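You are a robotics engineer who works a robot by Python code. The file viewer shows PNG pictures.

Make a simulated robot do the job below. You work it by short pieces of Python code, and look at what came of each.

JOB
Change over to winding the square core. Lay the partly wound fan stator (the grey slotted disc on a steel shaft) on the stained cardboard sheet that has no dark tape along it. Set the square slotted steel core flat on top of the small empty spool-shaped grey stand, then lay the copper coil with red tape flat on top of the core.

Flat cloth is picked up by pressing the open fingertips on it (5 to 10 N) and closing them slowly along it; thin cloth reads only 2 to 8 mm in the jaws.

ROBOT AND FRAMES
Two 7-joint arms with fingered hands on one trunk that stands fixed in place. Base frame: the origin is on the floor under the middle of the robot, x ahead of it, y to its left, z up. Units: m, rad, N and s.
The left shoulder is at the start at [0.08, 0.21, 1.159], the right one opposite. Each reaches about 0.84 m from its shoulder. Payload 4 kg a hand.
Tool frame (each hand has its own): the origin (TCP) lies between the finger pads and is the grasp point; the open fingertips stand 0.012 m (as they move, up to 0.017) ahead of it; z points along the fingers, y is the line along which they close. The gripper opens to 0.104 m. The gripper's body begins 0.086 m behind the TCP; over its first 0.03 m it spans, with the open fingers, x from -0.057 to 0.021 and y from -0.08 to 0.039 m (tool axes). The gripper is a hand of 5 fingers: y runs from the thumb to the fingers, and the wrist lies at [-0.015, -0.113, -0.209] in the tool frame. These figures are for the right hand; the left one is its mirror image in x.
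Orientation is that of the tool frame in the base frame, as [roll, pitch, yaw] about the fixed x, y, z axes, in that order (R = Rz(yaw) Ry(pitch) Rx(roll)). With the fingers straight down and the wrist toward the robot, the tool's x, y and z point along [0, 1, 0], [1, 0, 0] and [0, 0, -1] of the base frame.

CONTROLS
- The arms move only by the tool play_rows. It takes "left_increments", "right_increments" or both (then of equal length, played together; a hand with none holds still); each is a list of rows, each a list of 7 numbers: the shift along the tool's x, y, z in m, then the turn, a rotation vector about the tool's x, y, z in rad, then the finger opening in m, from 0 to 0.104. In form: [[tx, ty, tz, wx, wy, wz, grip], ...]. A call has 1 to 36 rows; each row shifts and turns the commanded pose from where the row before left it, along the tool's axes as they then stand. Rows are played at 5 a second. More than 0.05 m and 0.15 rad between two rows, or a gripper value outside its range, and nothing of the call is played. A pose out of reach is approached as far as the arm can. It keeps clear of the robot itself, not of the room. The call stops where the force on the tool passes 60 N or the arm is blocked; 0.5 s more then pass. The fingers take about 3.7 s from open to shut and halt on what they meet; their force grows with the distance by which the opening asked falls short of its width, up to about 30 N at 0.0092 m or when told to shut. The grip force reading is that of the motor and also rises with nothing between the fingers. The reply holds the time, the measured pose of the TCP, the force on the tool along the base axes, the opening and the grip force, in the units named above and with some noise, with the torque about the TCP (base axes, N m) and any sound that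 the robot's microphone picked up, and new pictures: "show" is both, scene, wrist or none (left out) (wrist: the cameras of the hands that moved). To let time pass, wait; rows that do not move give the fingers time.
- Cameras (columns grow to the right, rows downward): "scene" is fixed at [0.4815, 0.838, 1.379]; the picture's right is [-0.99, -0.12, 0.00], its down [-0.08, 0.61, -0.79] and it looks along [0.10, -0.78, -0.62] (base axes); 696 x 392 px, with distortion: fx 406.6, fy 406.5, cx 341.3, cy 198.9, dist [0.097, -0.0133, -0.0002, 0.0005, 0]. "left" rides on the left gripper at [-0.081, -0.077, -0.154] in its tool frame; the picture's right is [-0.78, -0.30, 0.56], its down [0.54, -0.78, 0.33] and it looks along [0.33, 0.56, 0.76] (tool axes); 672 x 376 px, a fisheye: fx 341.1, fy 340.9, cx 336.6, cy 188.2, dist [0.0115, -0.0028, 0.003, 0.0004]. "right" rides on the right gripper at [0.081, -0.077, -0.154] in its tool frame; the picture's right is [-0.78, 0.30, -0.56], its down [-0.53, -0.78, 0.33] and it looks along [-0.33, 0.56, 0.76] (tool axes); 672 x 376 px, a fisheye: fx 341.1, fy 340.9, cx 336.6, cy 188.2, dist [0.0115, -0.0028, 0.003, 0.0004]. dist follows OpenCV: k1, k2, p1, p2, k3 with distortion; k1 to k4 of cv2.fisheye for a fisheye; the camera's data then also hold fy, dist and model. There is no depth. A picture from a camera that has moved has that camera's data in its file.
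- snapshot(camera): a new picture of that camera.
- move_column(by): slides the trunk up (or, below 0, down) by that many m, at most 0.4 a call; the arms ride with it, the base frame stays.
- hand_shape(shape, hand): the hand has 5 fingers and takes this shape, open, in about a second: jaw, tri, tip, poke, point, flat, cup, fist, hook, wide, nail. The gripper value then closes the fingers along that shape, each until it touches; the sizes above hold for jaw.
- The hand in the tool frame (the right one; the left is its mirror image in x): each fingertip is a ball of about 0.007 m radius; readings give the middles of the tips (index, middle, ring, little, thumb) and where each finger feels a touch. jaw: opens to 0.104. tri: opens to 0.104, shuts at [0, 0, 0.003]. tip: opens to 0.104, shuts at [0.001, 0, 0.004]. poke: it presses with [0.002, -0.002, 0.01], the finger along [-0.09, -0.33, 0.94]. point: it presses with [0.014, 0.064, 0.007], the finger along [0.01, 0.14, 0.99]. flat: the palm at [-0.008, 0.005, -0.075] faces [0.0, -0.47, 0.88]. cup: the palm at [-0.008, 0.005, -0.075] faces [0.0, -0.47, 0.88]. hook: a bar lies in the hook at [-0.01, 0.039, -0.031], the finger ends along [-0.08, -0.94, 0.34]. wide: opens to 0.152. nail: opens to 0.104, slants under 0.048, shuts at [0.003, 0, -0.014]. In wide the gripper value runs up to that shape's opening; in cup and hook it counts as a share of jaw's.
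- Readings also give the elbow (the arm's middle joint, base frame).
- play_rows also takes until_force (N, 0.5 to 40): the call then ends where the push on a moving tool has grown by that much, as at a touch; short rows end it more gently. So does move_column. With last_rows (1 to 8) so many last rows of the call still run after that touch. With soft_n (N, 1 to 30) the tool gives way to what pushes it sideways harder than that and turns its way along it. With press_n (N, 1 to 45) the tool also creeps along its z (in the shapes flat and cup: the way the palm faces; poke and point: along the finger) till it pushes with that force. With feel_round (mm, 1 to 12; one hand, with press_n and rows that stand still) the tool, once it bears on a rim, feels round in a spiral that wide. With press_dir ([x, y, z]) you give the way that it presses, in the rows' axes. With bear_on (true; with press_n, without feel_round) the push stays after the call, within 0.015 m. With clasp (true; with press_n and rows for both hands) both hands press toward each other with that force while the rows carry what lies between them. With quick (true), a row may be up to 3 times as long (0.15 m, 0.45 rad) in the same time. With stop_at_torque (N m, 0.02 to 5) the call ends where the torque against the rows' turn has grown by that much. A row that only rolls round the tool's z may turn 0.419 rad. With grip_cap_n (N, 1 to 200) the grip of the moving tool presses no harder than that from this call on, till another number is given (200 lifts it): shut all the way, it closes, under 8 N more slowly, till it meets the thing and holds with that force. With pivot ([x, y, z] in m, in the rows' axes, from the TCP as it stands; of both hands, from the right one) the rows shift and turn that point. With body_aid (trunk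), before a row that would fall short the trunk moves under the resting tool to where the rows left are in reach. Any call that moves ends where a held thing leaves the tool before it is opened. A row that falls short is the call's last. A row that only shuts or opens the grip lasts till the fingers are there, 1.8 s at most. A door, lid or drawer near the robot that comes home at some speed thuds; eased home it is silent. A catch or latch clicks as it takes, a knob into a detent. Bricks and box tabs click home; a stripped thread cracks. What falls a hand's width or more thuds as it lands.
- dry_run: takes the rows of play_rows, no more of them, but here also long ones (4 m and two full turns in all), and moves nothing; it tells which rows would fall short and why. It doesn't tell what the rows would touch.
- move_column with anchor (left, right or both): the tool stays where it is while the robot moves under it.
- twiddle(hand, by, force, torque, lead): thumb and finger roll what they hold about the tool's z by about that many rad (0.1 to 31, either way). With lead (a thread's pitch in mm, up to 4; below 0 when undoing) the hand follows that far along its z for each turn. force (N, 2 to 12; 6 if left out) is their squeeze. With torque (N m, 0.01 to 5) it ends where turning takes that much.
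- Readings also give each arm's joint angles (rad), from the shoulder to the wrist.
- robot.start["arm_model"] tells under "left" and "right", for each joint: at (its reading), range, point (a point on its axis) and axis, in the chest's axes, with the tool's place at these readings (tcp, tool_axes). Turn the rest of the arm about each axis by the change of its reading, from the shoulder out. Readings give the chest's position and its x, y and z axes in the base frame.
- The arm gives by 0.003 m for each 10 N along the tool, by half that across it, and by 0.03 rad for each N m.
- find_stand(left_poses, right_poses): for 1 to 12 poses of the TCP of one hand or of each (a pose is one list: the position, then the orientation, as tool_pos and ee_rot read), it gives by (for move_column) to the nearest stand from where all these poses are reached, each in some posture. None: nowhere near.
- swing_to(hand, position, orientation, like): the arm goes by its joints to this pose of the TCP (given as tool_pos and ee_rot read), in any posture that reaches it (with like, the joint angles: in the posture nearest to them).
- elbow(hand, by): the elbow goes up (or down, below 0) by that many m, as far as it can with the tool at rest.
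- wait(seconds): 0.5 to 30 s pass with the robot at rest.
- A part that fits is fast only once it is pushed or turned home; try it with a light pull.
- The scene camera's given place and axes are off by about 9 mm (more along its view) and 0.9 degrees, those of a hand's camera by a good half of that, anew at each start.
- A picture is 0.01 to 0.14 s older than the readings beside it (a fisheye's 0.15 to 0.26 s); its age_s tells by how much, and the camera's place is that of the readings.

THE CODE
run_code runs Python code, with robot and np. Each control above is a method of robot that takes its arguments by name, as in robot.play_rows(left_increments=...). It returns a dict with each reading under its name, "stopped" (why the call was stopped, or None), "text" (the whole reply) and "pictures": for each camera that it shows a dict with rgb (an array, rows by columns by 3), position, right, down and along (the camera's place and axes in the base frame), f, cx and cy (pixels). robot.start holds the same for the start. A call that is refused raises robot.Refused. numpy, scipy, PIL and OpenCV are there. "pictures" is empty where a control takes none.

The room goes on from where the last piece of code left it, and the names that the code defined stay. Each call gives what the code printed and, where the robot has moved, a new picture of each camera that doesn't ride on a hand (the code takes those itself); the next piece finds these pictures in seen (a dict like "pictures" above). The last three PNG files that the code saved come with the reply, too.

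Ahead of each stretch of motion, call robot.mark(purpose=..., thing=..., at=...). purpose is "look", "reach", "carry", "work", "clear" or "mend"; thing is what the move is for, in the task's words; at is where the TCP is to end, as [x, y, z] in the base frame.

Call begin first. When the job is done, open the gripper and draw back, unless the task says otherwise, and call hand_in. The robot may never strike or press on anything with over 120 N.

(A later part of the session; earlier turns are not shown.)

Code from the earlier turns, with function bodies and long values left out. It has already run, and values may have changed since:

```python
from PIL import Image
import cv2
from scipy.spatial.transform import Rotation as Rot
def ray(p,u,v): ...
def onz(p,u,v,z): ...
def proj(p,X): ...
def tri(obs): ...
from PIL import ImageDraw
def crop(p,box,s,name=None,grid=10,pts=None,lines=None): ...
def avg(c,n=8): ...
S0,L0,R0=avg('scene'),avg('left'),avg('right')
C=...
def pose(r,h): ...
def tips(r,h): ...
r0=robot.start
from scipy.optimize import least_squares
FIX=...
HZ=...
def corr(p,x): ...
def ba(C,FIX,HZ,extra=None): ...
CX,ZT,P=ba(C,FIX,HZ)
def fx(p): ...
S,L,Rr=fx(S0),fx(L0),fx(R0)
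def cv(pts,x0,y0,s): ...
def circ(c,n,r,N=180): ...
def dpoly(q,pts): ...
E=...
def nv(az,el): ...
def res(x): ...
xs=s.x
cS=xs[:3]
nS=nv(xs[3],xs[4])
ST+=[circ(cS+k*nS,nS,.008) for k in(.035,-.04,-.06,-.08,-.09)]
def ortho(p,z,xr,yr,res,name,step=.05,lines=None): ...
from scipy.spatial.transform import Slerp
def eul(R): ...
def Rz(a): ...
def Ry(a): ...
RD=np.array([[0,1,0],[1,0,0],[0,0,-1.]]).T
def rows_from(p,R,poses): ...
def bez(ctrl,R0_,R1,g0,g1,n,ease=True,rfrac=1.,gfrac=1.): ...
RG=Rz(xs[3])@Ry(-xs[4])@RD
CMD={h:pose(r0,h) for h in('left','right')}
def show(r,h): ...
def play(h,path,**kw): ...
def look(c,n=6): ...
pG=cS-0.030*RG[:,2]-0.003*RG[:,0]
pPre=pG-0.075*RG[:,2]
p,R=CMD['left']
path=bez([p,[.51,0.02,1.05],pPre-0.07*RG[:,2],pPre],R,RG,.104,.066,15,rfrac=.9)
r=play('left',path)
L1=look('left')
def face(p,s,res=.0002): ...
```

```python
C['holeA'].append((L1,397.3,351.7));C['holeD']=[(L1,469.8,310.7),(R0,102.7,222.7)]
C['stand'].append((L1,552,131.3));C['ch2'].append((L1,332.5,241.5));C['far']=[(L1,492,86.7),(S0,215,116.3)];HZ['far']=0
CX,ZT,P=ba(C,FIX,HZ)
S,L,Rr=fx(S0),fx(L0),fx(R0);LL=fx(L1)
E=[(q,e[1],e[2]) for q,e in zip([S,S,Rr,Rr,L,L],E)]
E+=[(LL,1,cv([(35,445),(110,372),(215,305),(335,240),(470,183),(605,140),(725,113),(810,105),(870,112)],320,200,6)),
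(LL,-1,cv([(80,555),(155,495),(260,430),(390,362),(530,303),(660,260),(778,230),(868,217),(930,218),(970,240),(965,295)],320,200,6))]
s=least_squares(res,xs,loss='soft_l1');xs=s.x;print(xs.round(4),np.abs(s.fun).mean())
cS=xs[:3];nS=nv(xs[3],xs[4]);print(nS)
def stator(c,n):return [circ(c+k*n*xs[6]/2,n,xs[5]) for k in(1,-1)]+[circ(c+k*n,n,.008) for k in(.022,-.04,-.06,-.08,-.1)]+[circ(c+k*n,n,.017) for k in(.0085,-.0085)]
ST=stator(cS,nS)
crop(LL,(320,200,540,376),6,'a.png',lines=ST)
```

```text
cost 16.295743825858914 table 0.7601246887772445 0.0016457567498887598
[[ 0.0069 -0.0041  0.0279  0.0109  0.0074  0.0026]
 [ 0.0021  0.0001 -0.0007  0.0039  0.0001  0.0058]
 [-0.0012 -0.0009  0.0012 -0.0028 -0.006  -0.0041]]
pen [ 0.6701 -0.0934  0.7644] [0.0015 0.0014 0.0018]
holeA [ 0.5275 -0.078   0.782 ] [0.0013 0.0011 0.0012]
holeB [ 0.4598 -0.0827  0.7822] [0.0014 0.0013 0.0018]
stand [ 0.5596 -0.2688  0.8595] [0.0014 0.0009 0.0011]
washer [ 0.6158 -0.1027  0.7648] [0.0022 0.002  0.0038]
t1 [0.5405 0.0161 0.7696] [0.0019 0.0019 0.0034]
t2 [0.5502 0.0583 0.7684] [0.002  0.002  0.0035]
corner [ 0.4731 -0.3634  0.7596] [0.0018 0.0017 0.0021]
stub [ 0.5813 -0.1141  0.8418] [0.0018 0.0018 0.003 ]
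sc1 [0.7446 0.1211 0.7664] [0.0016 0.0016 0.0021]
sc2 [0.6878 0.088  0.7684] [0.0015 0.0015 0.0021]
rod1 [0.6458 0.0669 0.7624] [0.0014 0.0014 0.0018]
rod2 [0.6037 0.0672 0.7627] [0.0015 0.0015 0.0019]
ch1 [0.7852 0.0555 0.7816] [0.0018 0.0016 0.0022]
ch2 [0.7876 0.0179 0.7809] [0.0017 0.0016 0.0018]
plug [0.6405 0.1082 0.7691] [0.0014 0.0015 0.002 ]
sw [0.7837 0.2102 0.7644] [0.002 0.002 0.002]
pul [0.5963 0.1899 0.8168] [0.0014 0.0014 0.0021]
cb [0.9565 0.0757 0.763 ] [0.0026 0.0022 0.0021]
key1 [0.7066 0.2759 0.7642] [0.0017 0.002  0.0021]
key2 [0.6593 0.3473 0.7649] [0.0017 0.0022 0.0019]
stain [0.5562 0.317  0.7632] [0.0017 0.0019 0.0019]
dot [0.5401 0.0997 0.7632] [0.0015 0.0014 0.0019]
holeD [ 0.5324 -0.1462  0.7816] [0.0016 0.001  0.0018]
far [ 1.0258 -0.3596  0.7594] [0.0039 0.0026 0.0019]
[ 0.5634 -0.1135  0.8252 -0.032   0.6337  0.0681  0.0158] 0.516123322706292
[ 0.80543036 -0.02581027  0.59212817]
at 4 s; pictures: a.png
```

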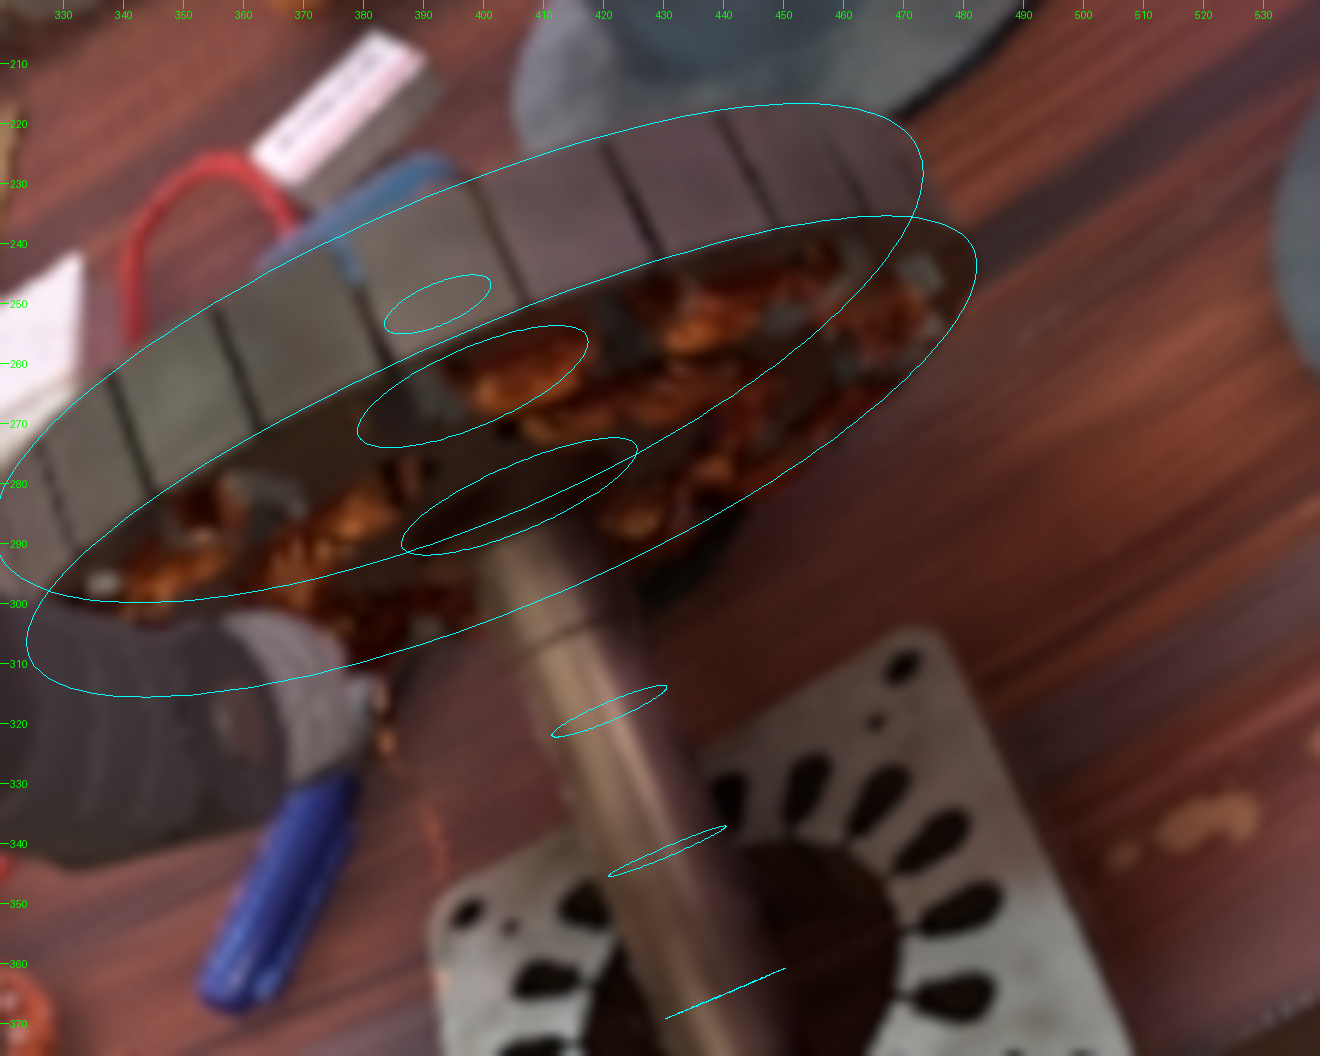

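```python
RG=Rz(xs[3])@Ry(-xs[4])@RD
pG=cS-0.030*RG[:,2]-0.003*RG[:,0]
p,R=CMD['left']
r=play('left',bez([p,pG-.04*RG[:,2],pG],R,RG,.066,.056,8))
L2=look('left');S2=look('scene')
crop(fx(L2),(0,0,672,376),2,'a.png',grid=50,lines=ST[:2])
crop(fx(S2),(300,90,410,220),8,'b.png',pts=tips(r,'left'))
```

```text
t 6.0 stopped None
  left_tool_pos [0.5443, -0.1148, 0.8506]
  left_ee_rot [2.505, -0.001, 1.535]
  left_force [0.2, 0.1, -0.9]
  left_wrist_torque [-0.04, 0.04, 0.03]
  left_finger_gap 0.0566
  left_gripper_force 0.1
  left_shape jaw
  left_fingertips [[-0.006, 0.0349, 0.0038], [0.0106, 0.0347, 0.0043], [0.0273, 0.0355, -0.0003], [0.0422, 0.0388, -0.0122], [0.0004, -0.0356, 0.0023]]
  left_joint angles [-0.897, 0.4, 0.023, 1.367, -1.066, -0.958, 1.1]
  left_elbow [0.1425, 0.1325, 0.8742]
  left joints allow a turn about the tool's z of [4.189, -2.094]
 > left joints allow a turn about the tool's z of: [4.189, -2.094]
  cmd [ 0.5455 -0.116   0.8494] [2.508 0.    1.539]
at 6 s; pictures: scene, a.png, b.png
```

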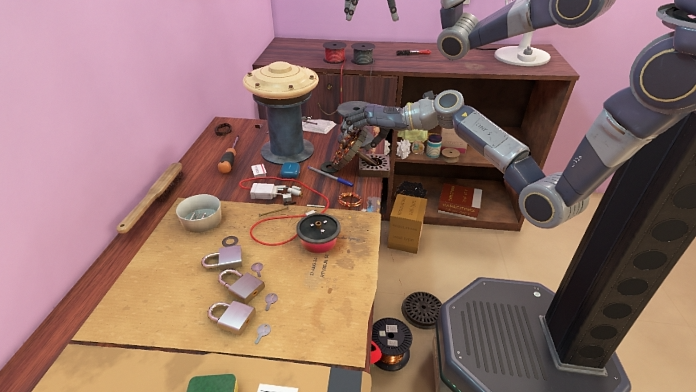

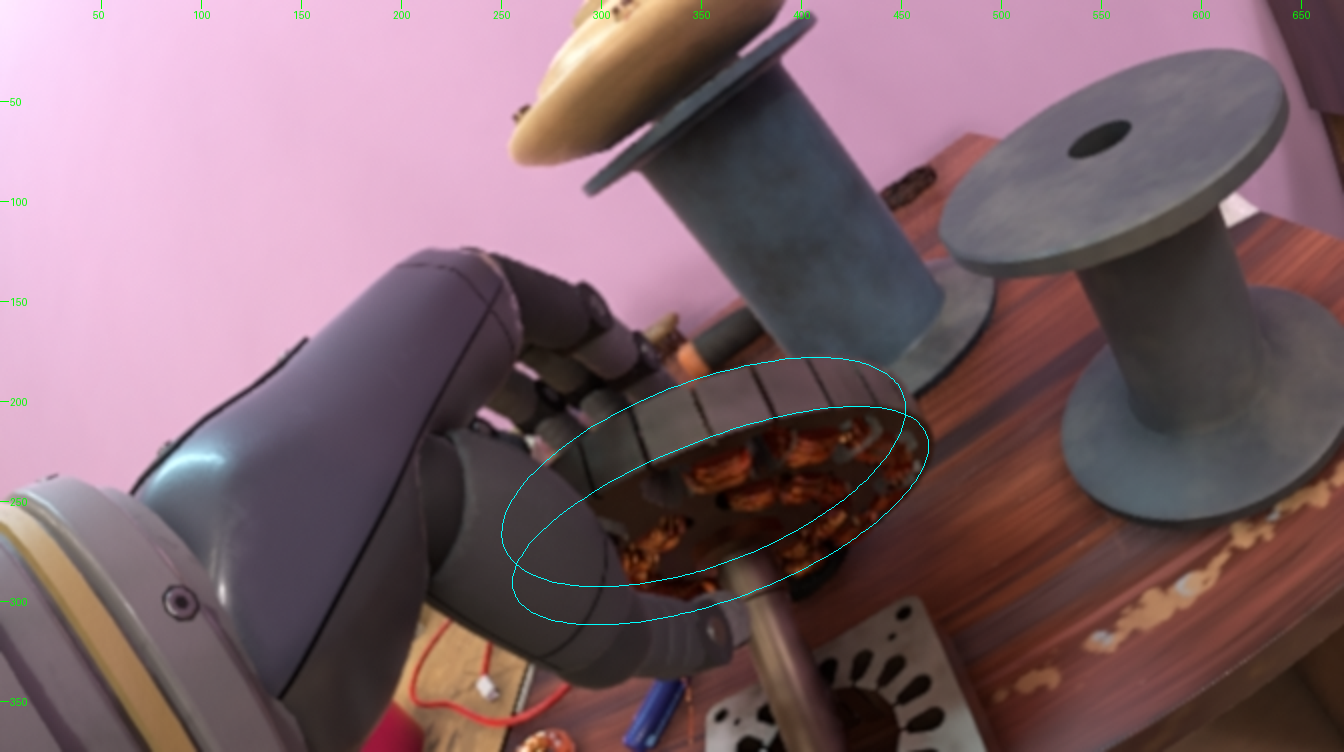

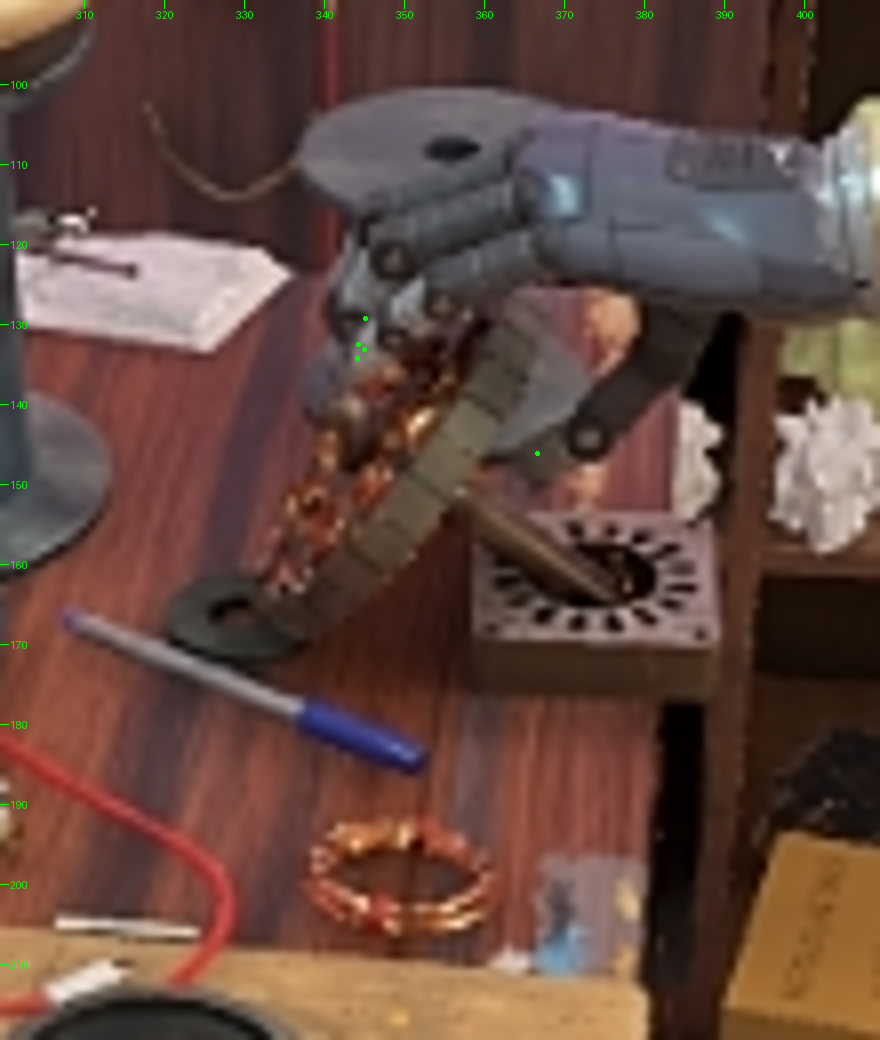

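```python
p,R=CMD['left']
r=play('left',[(p,R,0.0)]*3)
L3=look('left');S3=look('scene')
crop(fx(L3),(0,0,672,376),2,'a.png',grid=50,lines=ST[:2])
crop(fx(S3),(300,90,410,220),8,'b.png',pts=tips(r,'left'))
```

```text
t 8.4 stopped None
  left_tool_pos [0.5444, -0.1125, 0.8516]
  left_ee_rot [2.502, -0.003, 1.533]
  left_force [2.1, 0.6, 2.5]
  left_mean force [1.63, 0.28, 1.56]
  left_wrist_torque [0.09, -0.06, -0.2]
  left_finger_gap 0.0133
  left_gripper_force 29.9
  left_shape jaw
  left_fingertips [[-0.0094, 0.0144, 0.0051], [0.0122, 0.016, 0.0032], [0.0274, 0.0147, -0.0002], [0.0431, 0.0152, -0.0126], [-0.0004, -0.0202, 0.0031]]
  left_touch [[-0.0086, 0.0104, 0.005], [0.0116, 0.0112, 0.0035], [0.0278, 0.0117, 0.002], [0.0431, 0.0109, -0.0128], [-0.0003, -0.0159, 0.0027]]
  left_joint angles [-0.895, 0.4, 0.023, 1.37, -1.065, -0.955, 1.093]
  left_elbow [0.1425, 0.1325, 0.8742]
  left joints allow a turn about the tool's z of [4.189, -2.094]
 > left joints allow a turn about the tool's z of: [4.189, -2.094]
  cmd [ 0.5455 -0.116   0.8494] [2.508 0.    1.539]
at 8 s; pictures: scene, a.png, b.png
```

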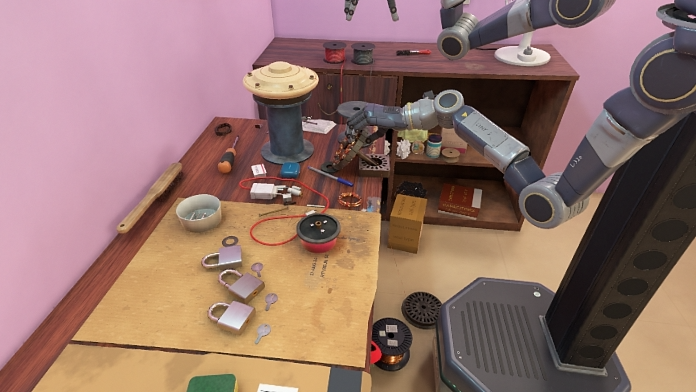

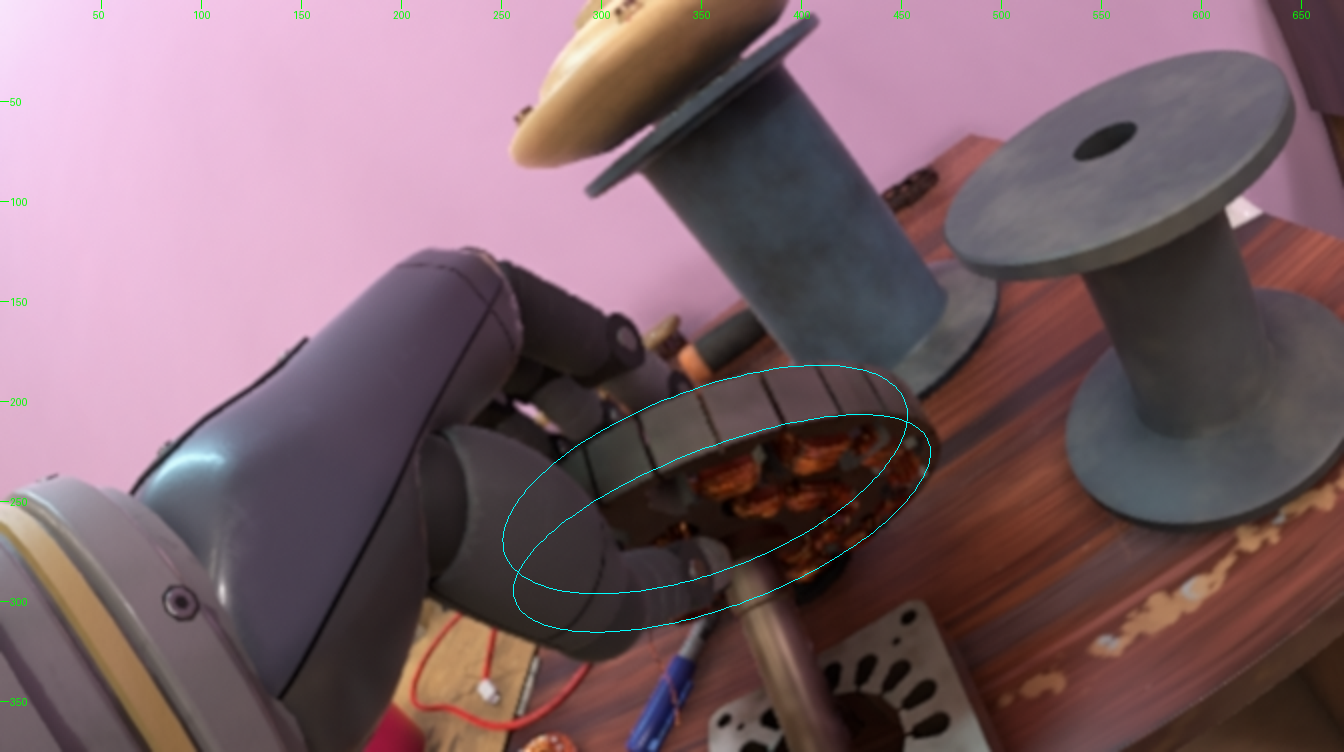

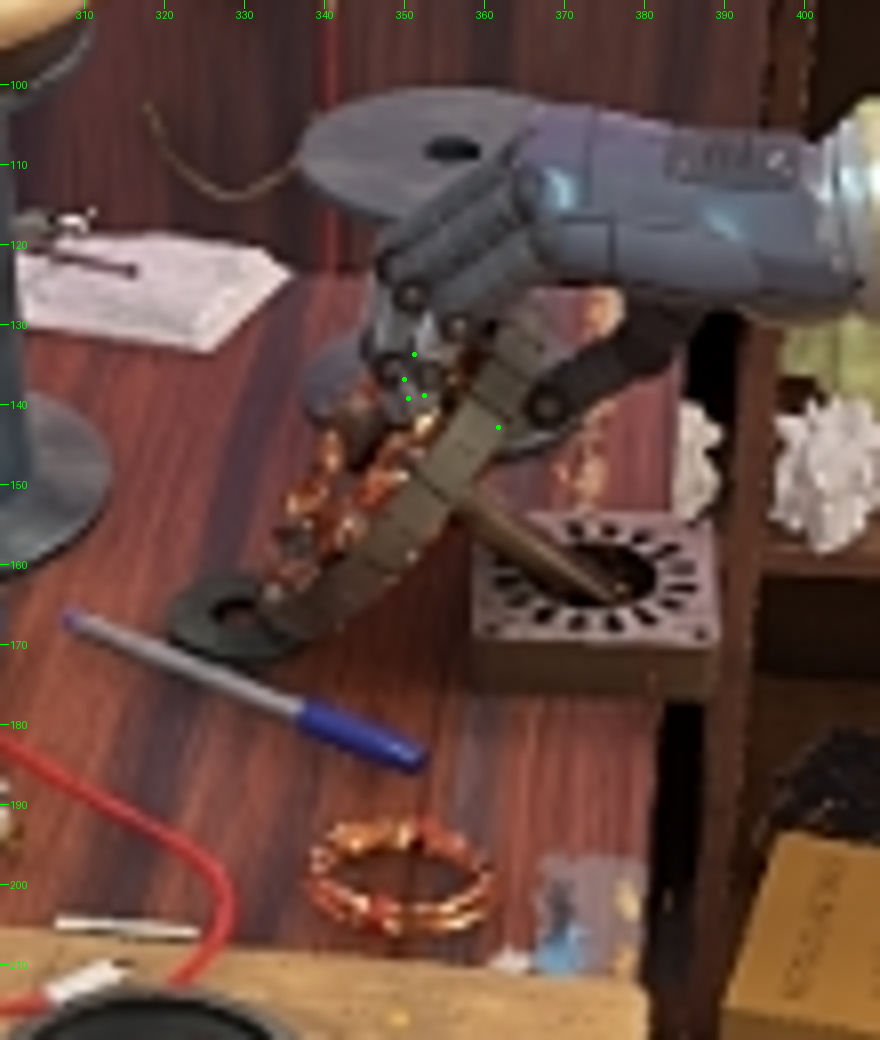

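```python
p,R=CMD['left']
robot.mark(purpose='carry',thing='partly wound fan stator',at=[0.568,0.345,0.85])
r=play('left',bez([p,p+[.002,0,.015],p+[.012,0,.04]],R,R,0,0,8))
L4=look('left');S4=look('scene')
crop(fx(L4),(0,0,672,376),2,'a.png',grid=50)
crop(fx(S4),(300,70,410,200),8,'b.png',pts=tips(r,'left'))
```

```text
t 11.1 stopped None
  left_tool_pos [0.5566, -0.1147, 0.8901]
  left_ee_rot [2.506, -0.007, 1.536]
  left_force [0.2, -0.7, -14.4]
  left_wrist_torque [0.01, 0.19, 0.0]
  left_finger_gap 0.0083
  left_gripper_force 30.2
  left_shape jaw
  left_fingertips [[-0.0075, 0.0127, 0.0047], [0.0101, 0.0131, 0.0047], [0.0272, 0.0113, -0.0005], [0.0423, 0.0115, -0.0137], [-0.001, -0.0233, 0.004]]
  left_touch [[-0.0068, 0.0092, 0.0056], [0.0102, 0.008, 0.0038], [0.028, 0.0065, -0.0014], [0.0414, 0.007, -0.013], [-0.0008, -0.0175, 0.004]]
  left_joint angles [-0.911, 0.466, 0.07, 1.417, -1.004, -0.993, 0.953]
  left_elbow [0.1549, 0.1164, 0.8832]
  left joints allow a turn about the tool's z of [4.014, -2.269]
 > left joints allow a turn about the tool's z of: [4.014, -2.269]
  cmd [ 0.5575 -0.116   0.8894] [2.508 0.    1.539]
at 11 s; pictures: scene, a.png, b.png
```

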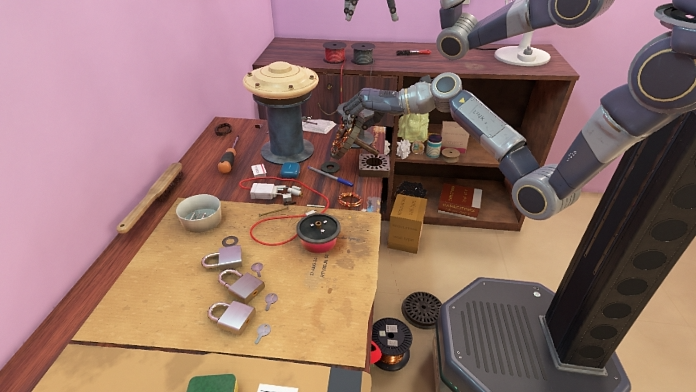

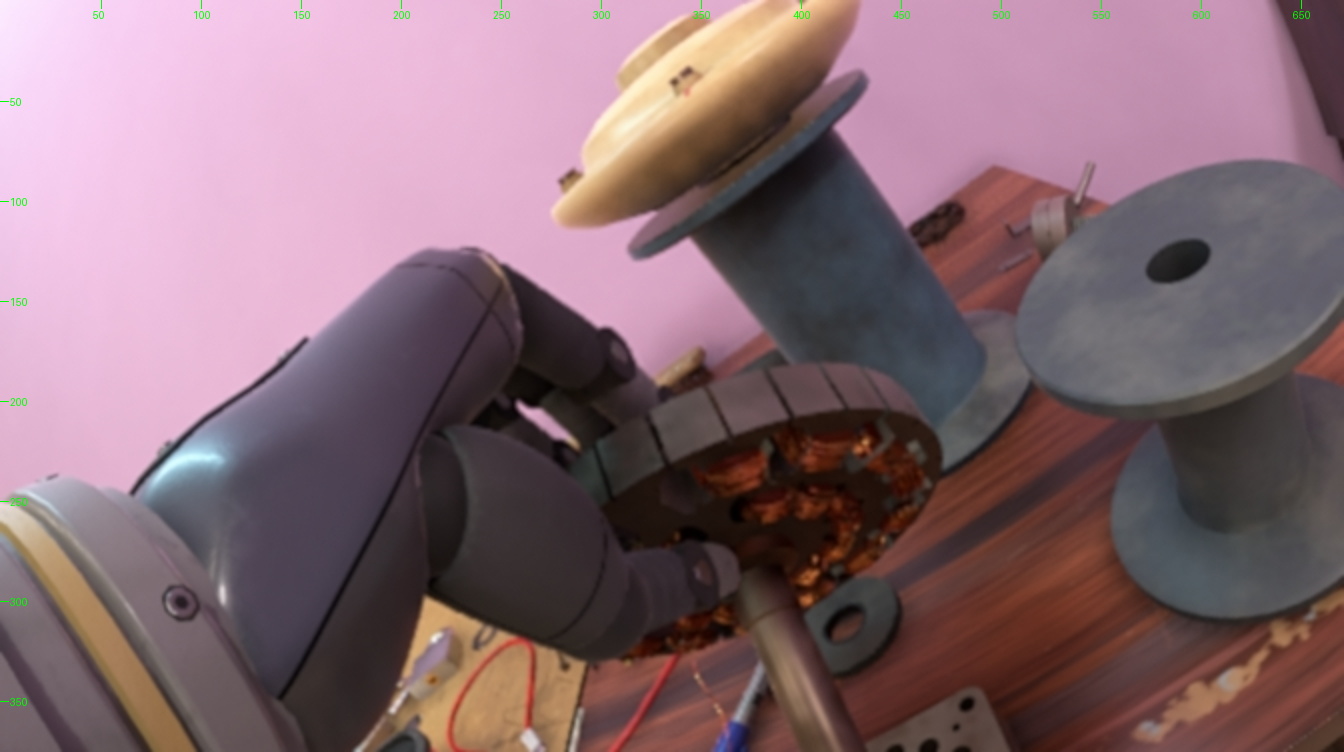

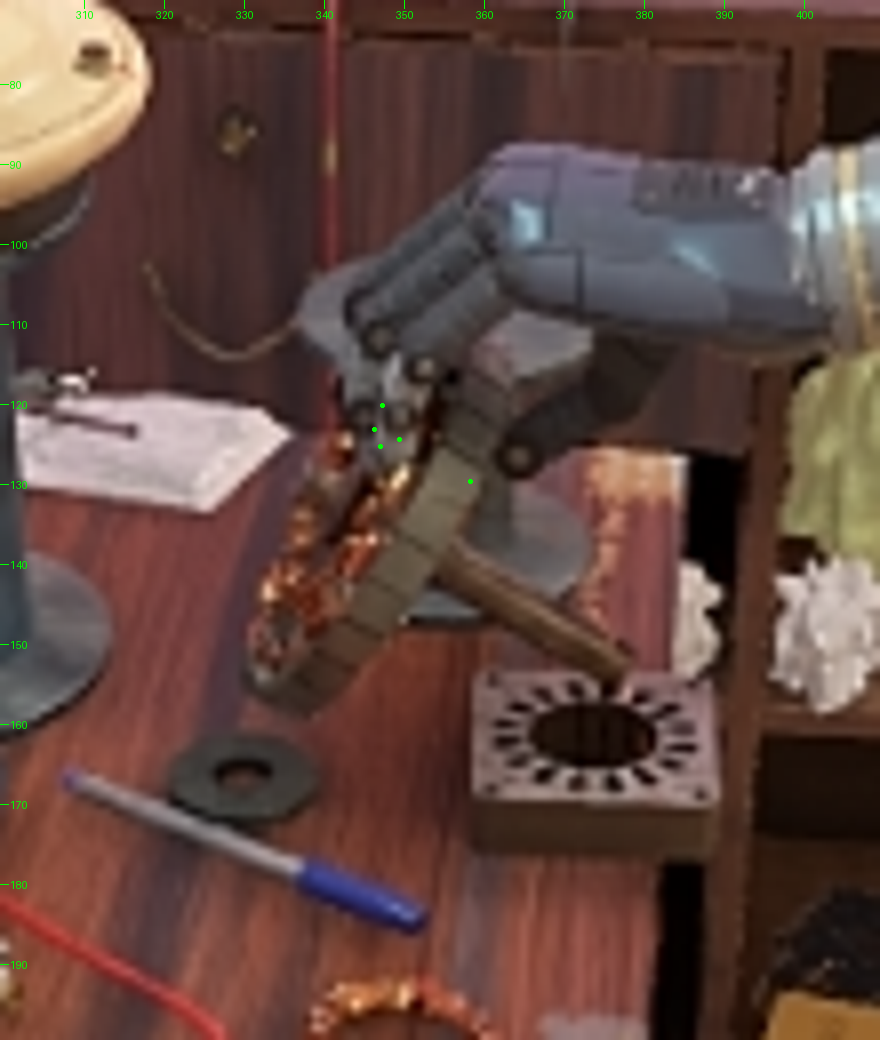

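```python
def fitst(E,x0):
    def f(x):
        n=nv(x[3],x[4]);return np.concatenate([dpoly(proj(p,circ(x[:3]+s*n*xs[6]/2,n,xs[5])),pts) for p,s,pts in E])
    s=least_squares(f,x0,loss='soft_l1');print(s.x.round(4),np.degrees(s.x[3:]),np.abs(s.fun).mean());return s.x
E4=[(fx(S4),-1,cv([(508,395),(495,450),(470,505),(440,565),(400,625),(350,685),(310,715)],300,70,8)),
(fx(S4),1,cv([(440,440),(410,505),(370,565),(330,625),(290,675)],300,70,8)),
(fx(L4),1,cv([(597,445),(652,412),(708,387),(768,370),(820,363),(865,366)],0,0,2)),
(fx(L4),-1,cv([(610,498),(667,467),(730,438),(793,418),(845,409),(890,410),(925,425),(941,455),(925,505),(880,560)],0,0,2))]
x4=fitst(E4,[.57,-.114,.86,0,.55]);c4=x4[:3];n4=nv(*x4[3:])
crop(fx(S4),(300,70,410,200),8,'b.png',lines=stator(c4,n4))
crop(fx(L4),(250,150,520,376),4,'a.png',lines=stator(c4,n4))
```

```text
[ 0.5708 -0.114   0.8582  0.0636  0.5559] [ 3.64239958 31.85153109] 0.3719232925024338
at 11 s; pictures: b.png, a.png
```

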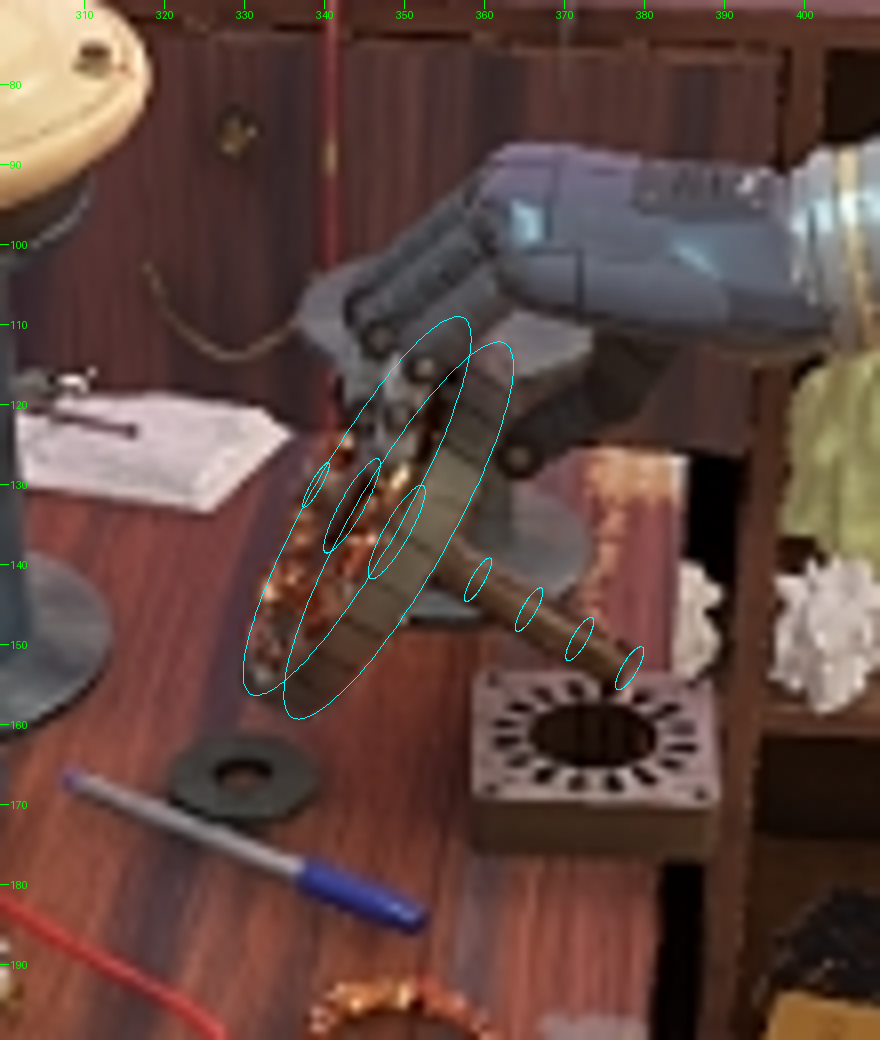

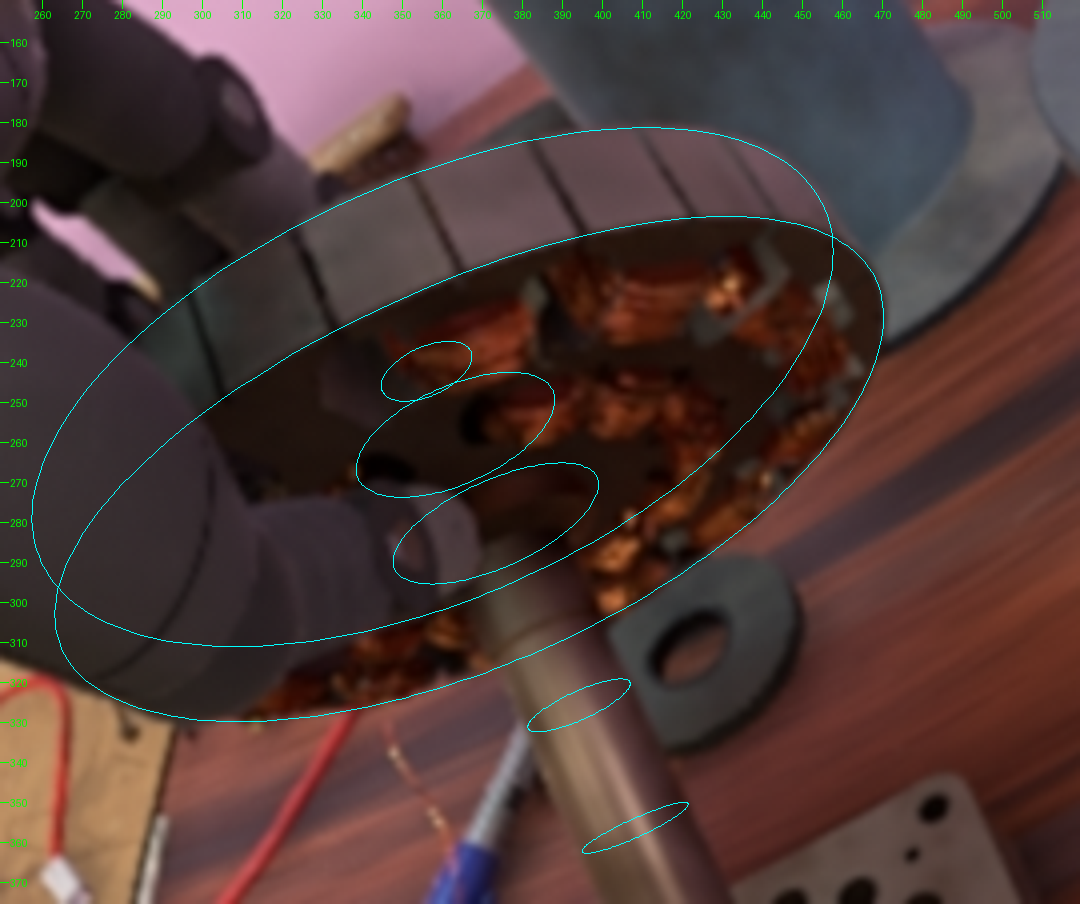

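```python
p,R=CMD['left']
pm,Rm=pose(r,'left');cH=Rm.T@(c4-pm);nH=Rm.T@n4
RP=Ry(-np.radians(1.8))@R
pP=np.array([.58,.345,.823])-RP@cH;print(pP)
robot.mark(purpose='carry',thing='partly wound fan stator',at=pP.tolist())
e=pP+[0,0,.02]
path=bez([p,p+[0,0.0,.07],[.55,.05,.98],[.555,.30,1.0],e+[0,0.005,.10],e],R,RP,0,0,28)
print(np.array([q[0] for q in path]).round(3))
d=robot.dry_run(left_increments=rows_from(p,R,path))['text'];print(d)
if 'every row is in reach' in d:
    r=play('left',path)
    L5=look('left');S5=look('scene')
    pm,Rm=pose(r,'left');M=stator(pm+Rm@cH,Rm@nH)
    crop(fx(L5),(0,0,672,376),2,'a.png',grid=50,lines=M)
    crop(fx(S5),(260,180,400,340),7,'b.png',lines=M,pts=tips(r,'left'))
```

```text
[0.56488079 0.34444622 0.85447135]
[[ 0.557 -0.115  0.897]
 [ 0.557 -0.112  0.906]
 [ 0.557 -0.104  0.916]
 [ 0.557 -0.093  0.926]
 [ 0.556 -0.078  0.934]
 [ 0.556 -0.061  0.942]
 [ 0.556 -0.041  0.948]
 [ 0.555 -0.02   0.954]
 [ 0.555  0.003  0.959]
 [ 0.555  0.027  0.964]
 [ 0.555  0.052  0.967]
 [ 0.555  0.077  0.971]
 [ 0.555  0.104  0.973]
 [ 0.555  0.13   0.975]
 [ 0.556  0.156  0.976]
 [ 0.556  0.183  0.976]
 [ 0.557  0.209  0.976]
 [ 0.558  0.234  0.974]
 [ 0.559  0.258  0.97 ]
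 [ 0.56   0.281  0.965]
 [ 0.561  0.301  0.958]
 [ 0.562  0.319  0.947]
 [ 0.563  0.332  0.934]
 [ 0.564  0.34   0.919]
 [ 0.564  0.343  0.904]
 [ 0.565  0.345  0.892]
 [ 0.565  0.345  0.882]
 [ 0.565  0.344  0.874]]
every row is in reach
left fingertips at the last pose, as now bent (base frame): [[0.578, 0.339, 0.88], [0.578, 0.356, 0.881], [0.575, 0.373, 0.883], [0.568, 0.388, 0.894], [0.549, 0.346, 0.859]]
t 17.9 stopped None
  left_tool_pos [0.5656, 0.3459, 0.8765]
  left_ee_rot [2.478, -0.001, 1.541]
  left_force [-0.4, -0.1, -14.8]
  left_wrist_torque [-0.01, 0.21, -0.02]
  left_finger_gap 0.0082
  left_gripper_force 29.8
  left_shape jaw
  left_fingertips [[-0.0075, 0.0127, 0.0047], [0.01, 0.0123, 0.0039], [0.0272, 0.0113, -0.0005], [0.0423, 0.0109, -0.0138], [-0.0026, -0.0236, 0.0035]]
  left_touch [[-0.0063, 0.0088, 0.0047], [0.0092, 0.0076, 0.0039], [0.0285, 0.0072, -0.0019], [0.0416, 0.0065, -0.0131], [-0.0003, -0.0186, 0.0044]]
  left_joint angles [0.044, 0.19, 0.56, 1.73, 0.78, -0.869, -0.867]
  left_elbow [0.1172, 0.2, 0.859]
  left joints allow a turn about the tool's z of [3.84, -4.538]
 > left joints allow a turn about the tool's z of: [3.84, -4.538]
  cmd [0.5649 0.3444 0.8745] [ 2.476e+00 -1.000e-03  1.539e+00]
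at 18 s; pictures: scene, a.png, b.png
```

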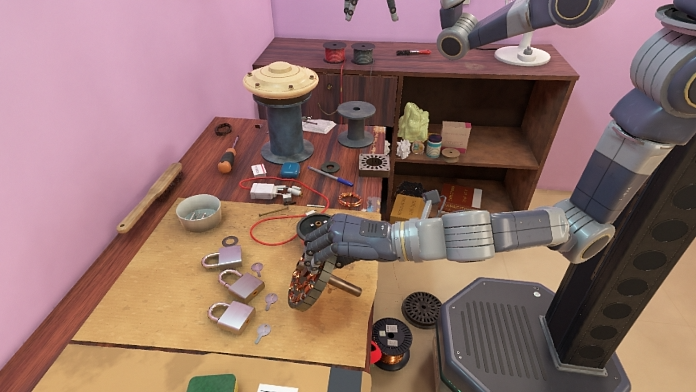

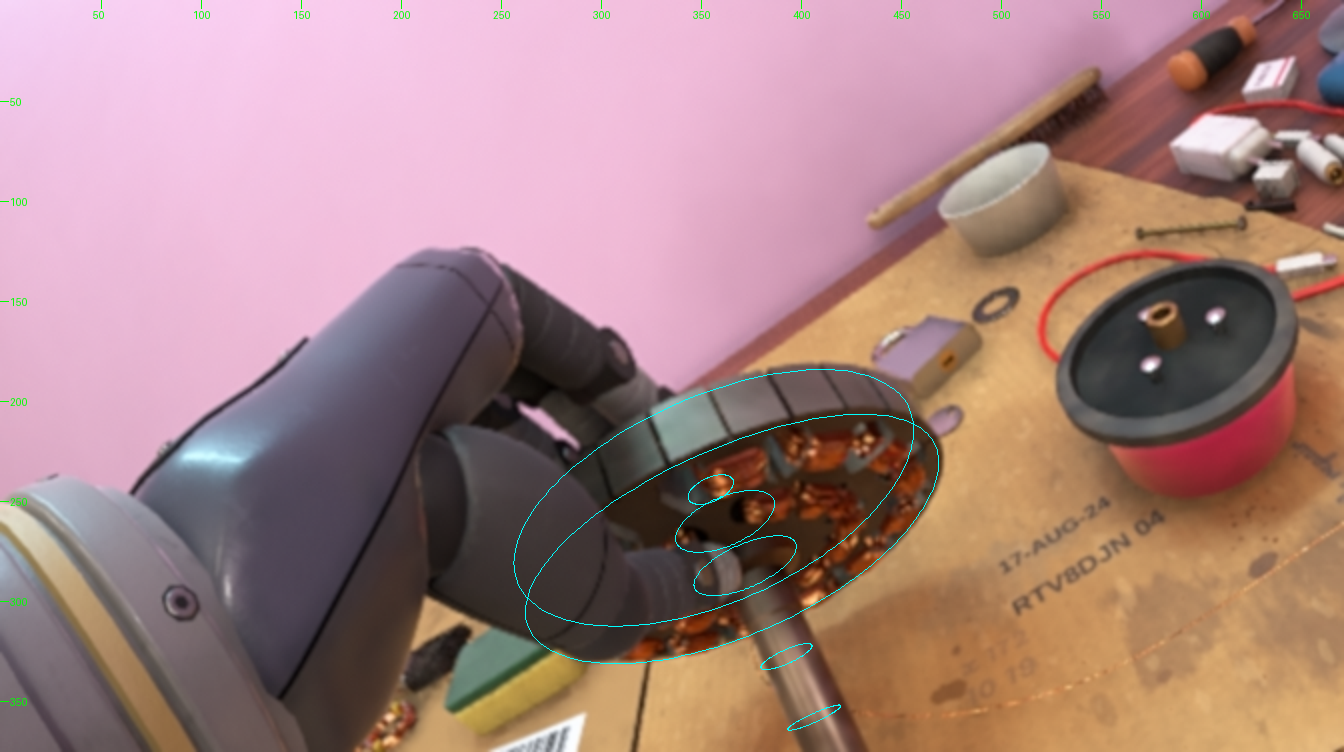

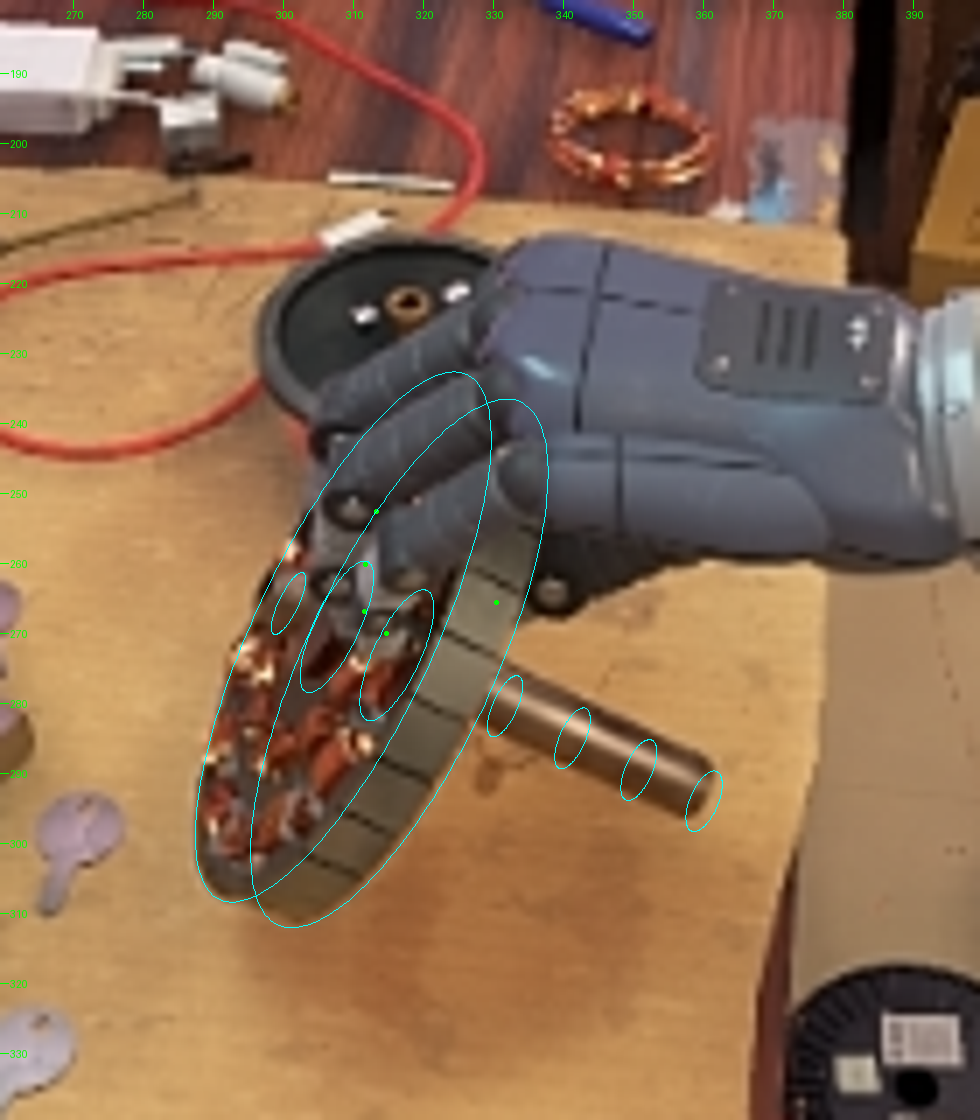

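```python
p,R=CMD['left']
R2=Ry(-np.radians(1.2))@R
path=[(p-[0,0,dz],Q,0) for dz,Q in [(.005,Ry(-np.radians(.6))@R),(.010,R2),(.014,R2),(.017,R2)]+[(.017+.0015*i,R2) for i in range(1,13)]]
r=play('left',path,until_force=9)
L6=look('left');S6=look('scene')
pm,Rm=pose(r,'left');M=stator(pm+Rm@cH,Rm@nH);print(M[1][:,2].min(),M[6][:,2].min())
crop(fx(L6),(0,0,672,376),2,'a.png',grid=50,lines=M)
crop(fx(S6),(260,180,400,340),7,'b.png',pts=tips(r,'left'))
```

```text
t 20.6 stopped stopped in row 11 (left hand): the force on the tool changed by as much as was asked; the commanded pose now lies on the row's line, as far along as the tool got
  left_tool_pos [0.5639, 0.3467, 0.8561]
  left_ee_rot [2.457, 0.004, 1.538]
  left_force [0.3, -0.2, -10.5]
  left_wrist_torque [0.02, 0.21, -0.01]
  left_finger_gap 0.0083
  left_gripper_force 30.0
  left_shape jaw
  left_fingertips [[-0.0075, 0.0127, 0.0047], [0.01, 0.0123, 0.0039], [0.0272, 0.0113, -0.0005], [0.0426, 0.0112, -0.0127], [-0.0026, -0.0236, 0.0035]]
  left_touch [[-0.0074, 0.009, 0.005], [0.0103, 0.008, 0.0034], [0.0276, 0.0067, -0.002], [0.0404, 0.007, -0.0133], [-0.0006, -0.018, 0.0035]]
  left_joint angles [0.044, 0.148, 0.557, 1.676, 0.885, -0.792, -0.965]
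  left_elbow [0.1075, 0.1998, 0.8594]
  left joints allow a turn about the tool's z of [5.061, -0.349]
 > left joints allow a turn about the tool's z of: [5.061, -0.349]
 > stopped in row 11 (left hand): the force on the tool changed by as much as was asked; the commanded pose now lies on the row's line, as far along as the tool got
  cmd [0.5639 0.3467 0.8561] [2.457 0.004 1.538]
0.7643456953459729 0.7615841964787289
at 21 s; pictures: scene, a.png, b.png
```

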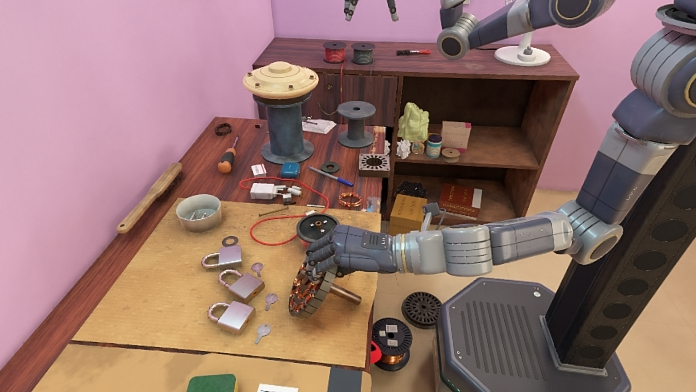

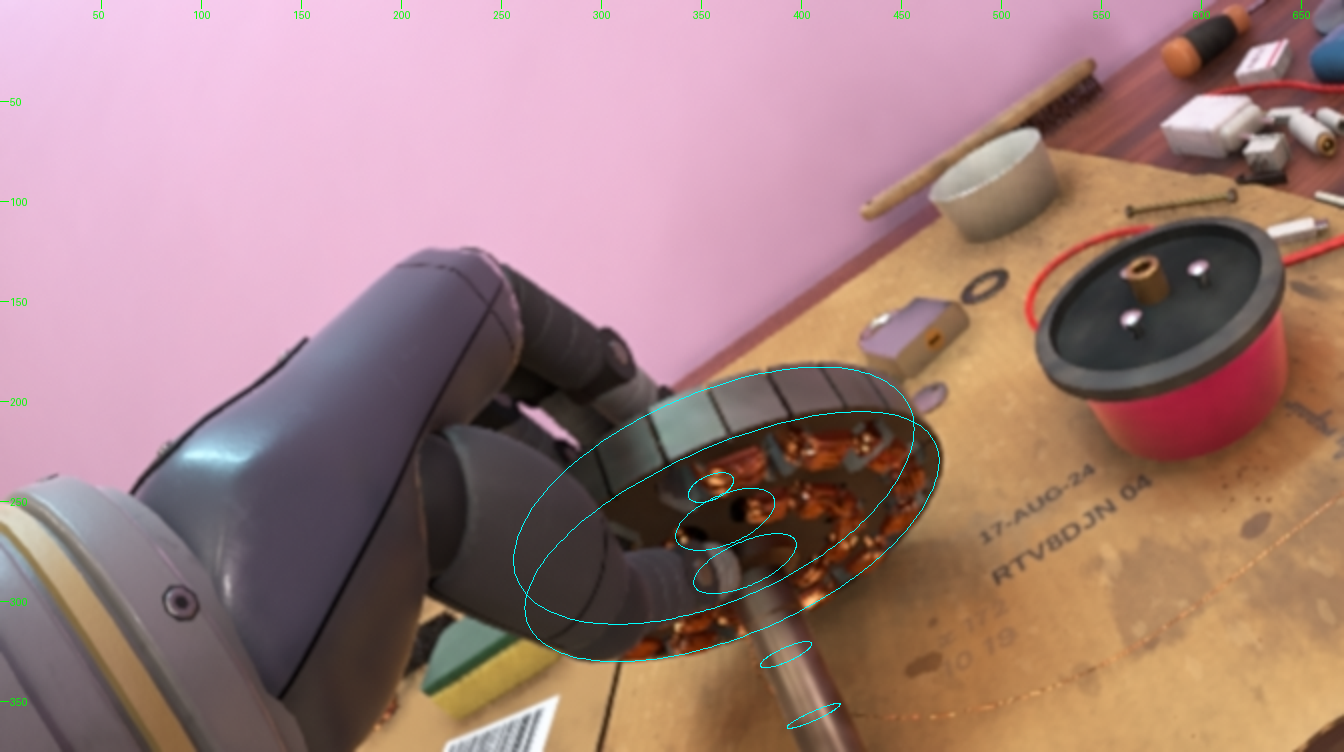

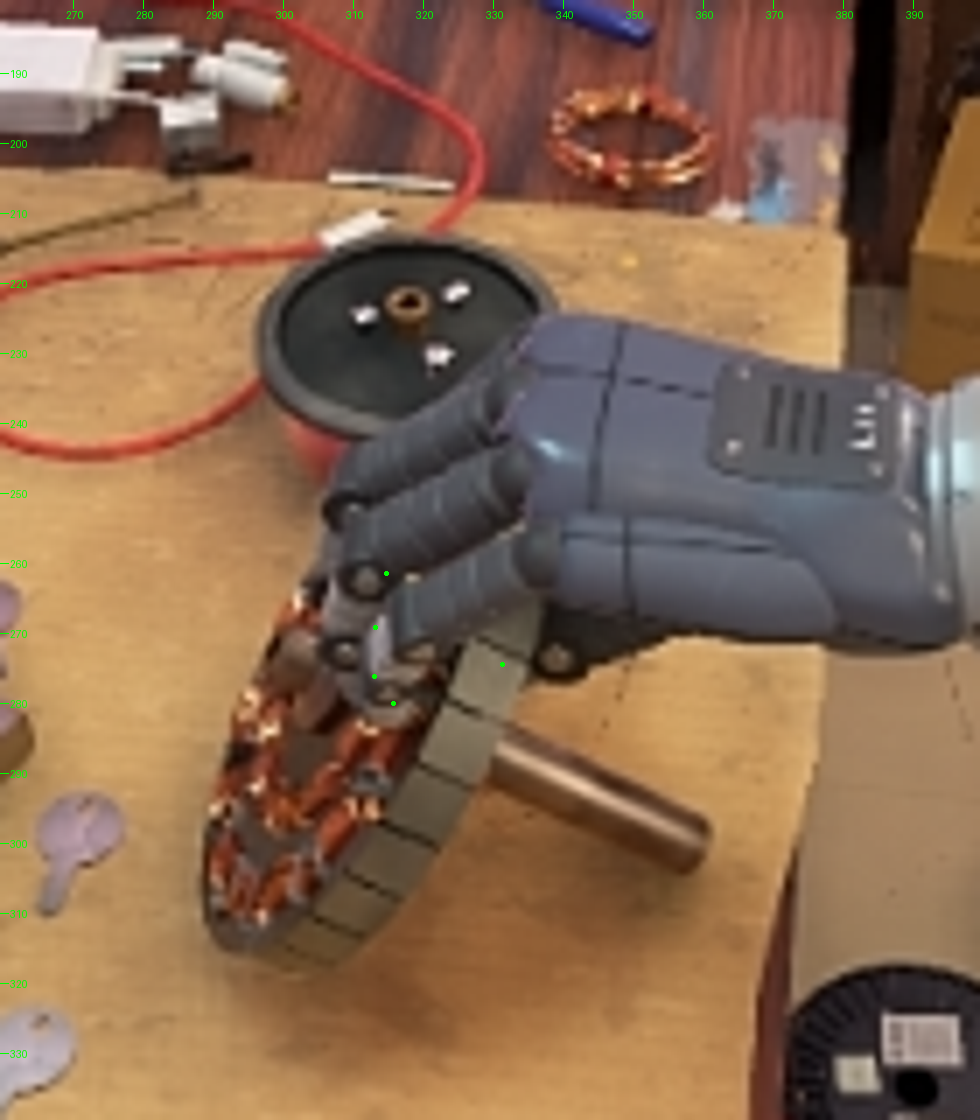

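```python
p,R=CMD['left']
r=play('left',[(p-[0,0,.001*i],R,0) for i in (1,2,3)])
```

```text
t 21.4 stopped None
  left_tool_pos [0.5638, 0.3467, 0.8558]
  left_ee_rot [2.454, 0.002, 1.541]
  left_force [0.7, 0.6, -5.4]
  left_wrist_torque [0.03, 0.24, -0.02]
  left_finger_gap 0.0083
  left_gripper_force 30.0
  left_shape jaw
  left_fingertips [[-0.0071, 0.0138, 0.0054], [0.0093, 0.0133, 0.0038], [0.0272, 0.0113, -0.0005], [0.0426, 0.0112, -0.0127], [-0.0022, -0.0217, 0.0044]]
  left_touch [[-0.0072, 0.0101, 0.0053], [0.0103, 0.0088, 0.004], [0.0269, 0.0069, -0.0007], [0.0408, 0.0074, -0.0127], [-0.0013, -0.0187, 0.0037]]
  left_joint angles [0.044, 0.147, 0.557, 1.67, 0.895, -0.785, -0.976]
  left_elbow [0.108, 0.2011, 0.8626]
  left joints allow a turn about the tool's z of [5.061, -0.349]
 > left joints allow a turn about the tool's z of: [5.061, -0.349]
  cmd [0.5639 0.3467 0.8531] [2.457 0.004 1.538]
at 21 s; pictures: scene
```

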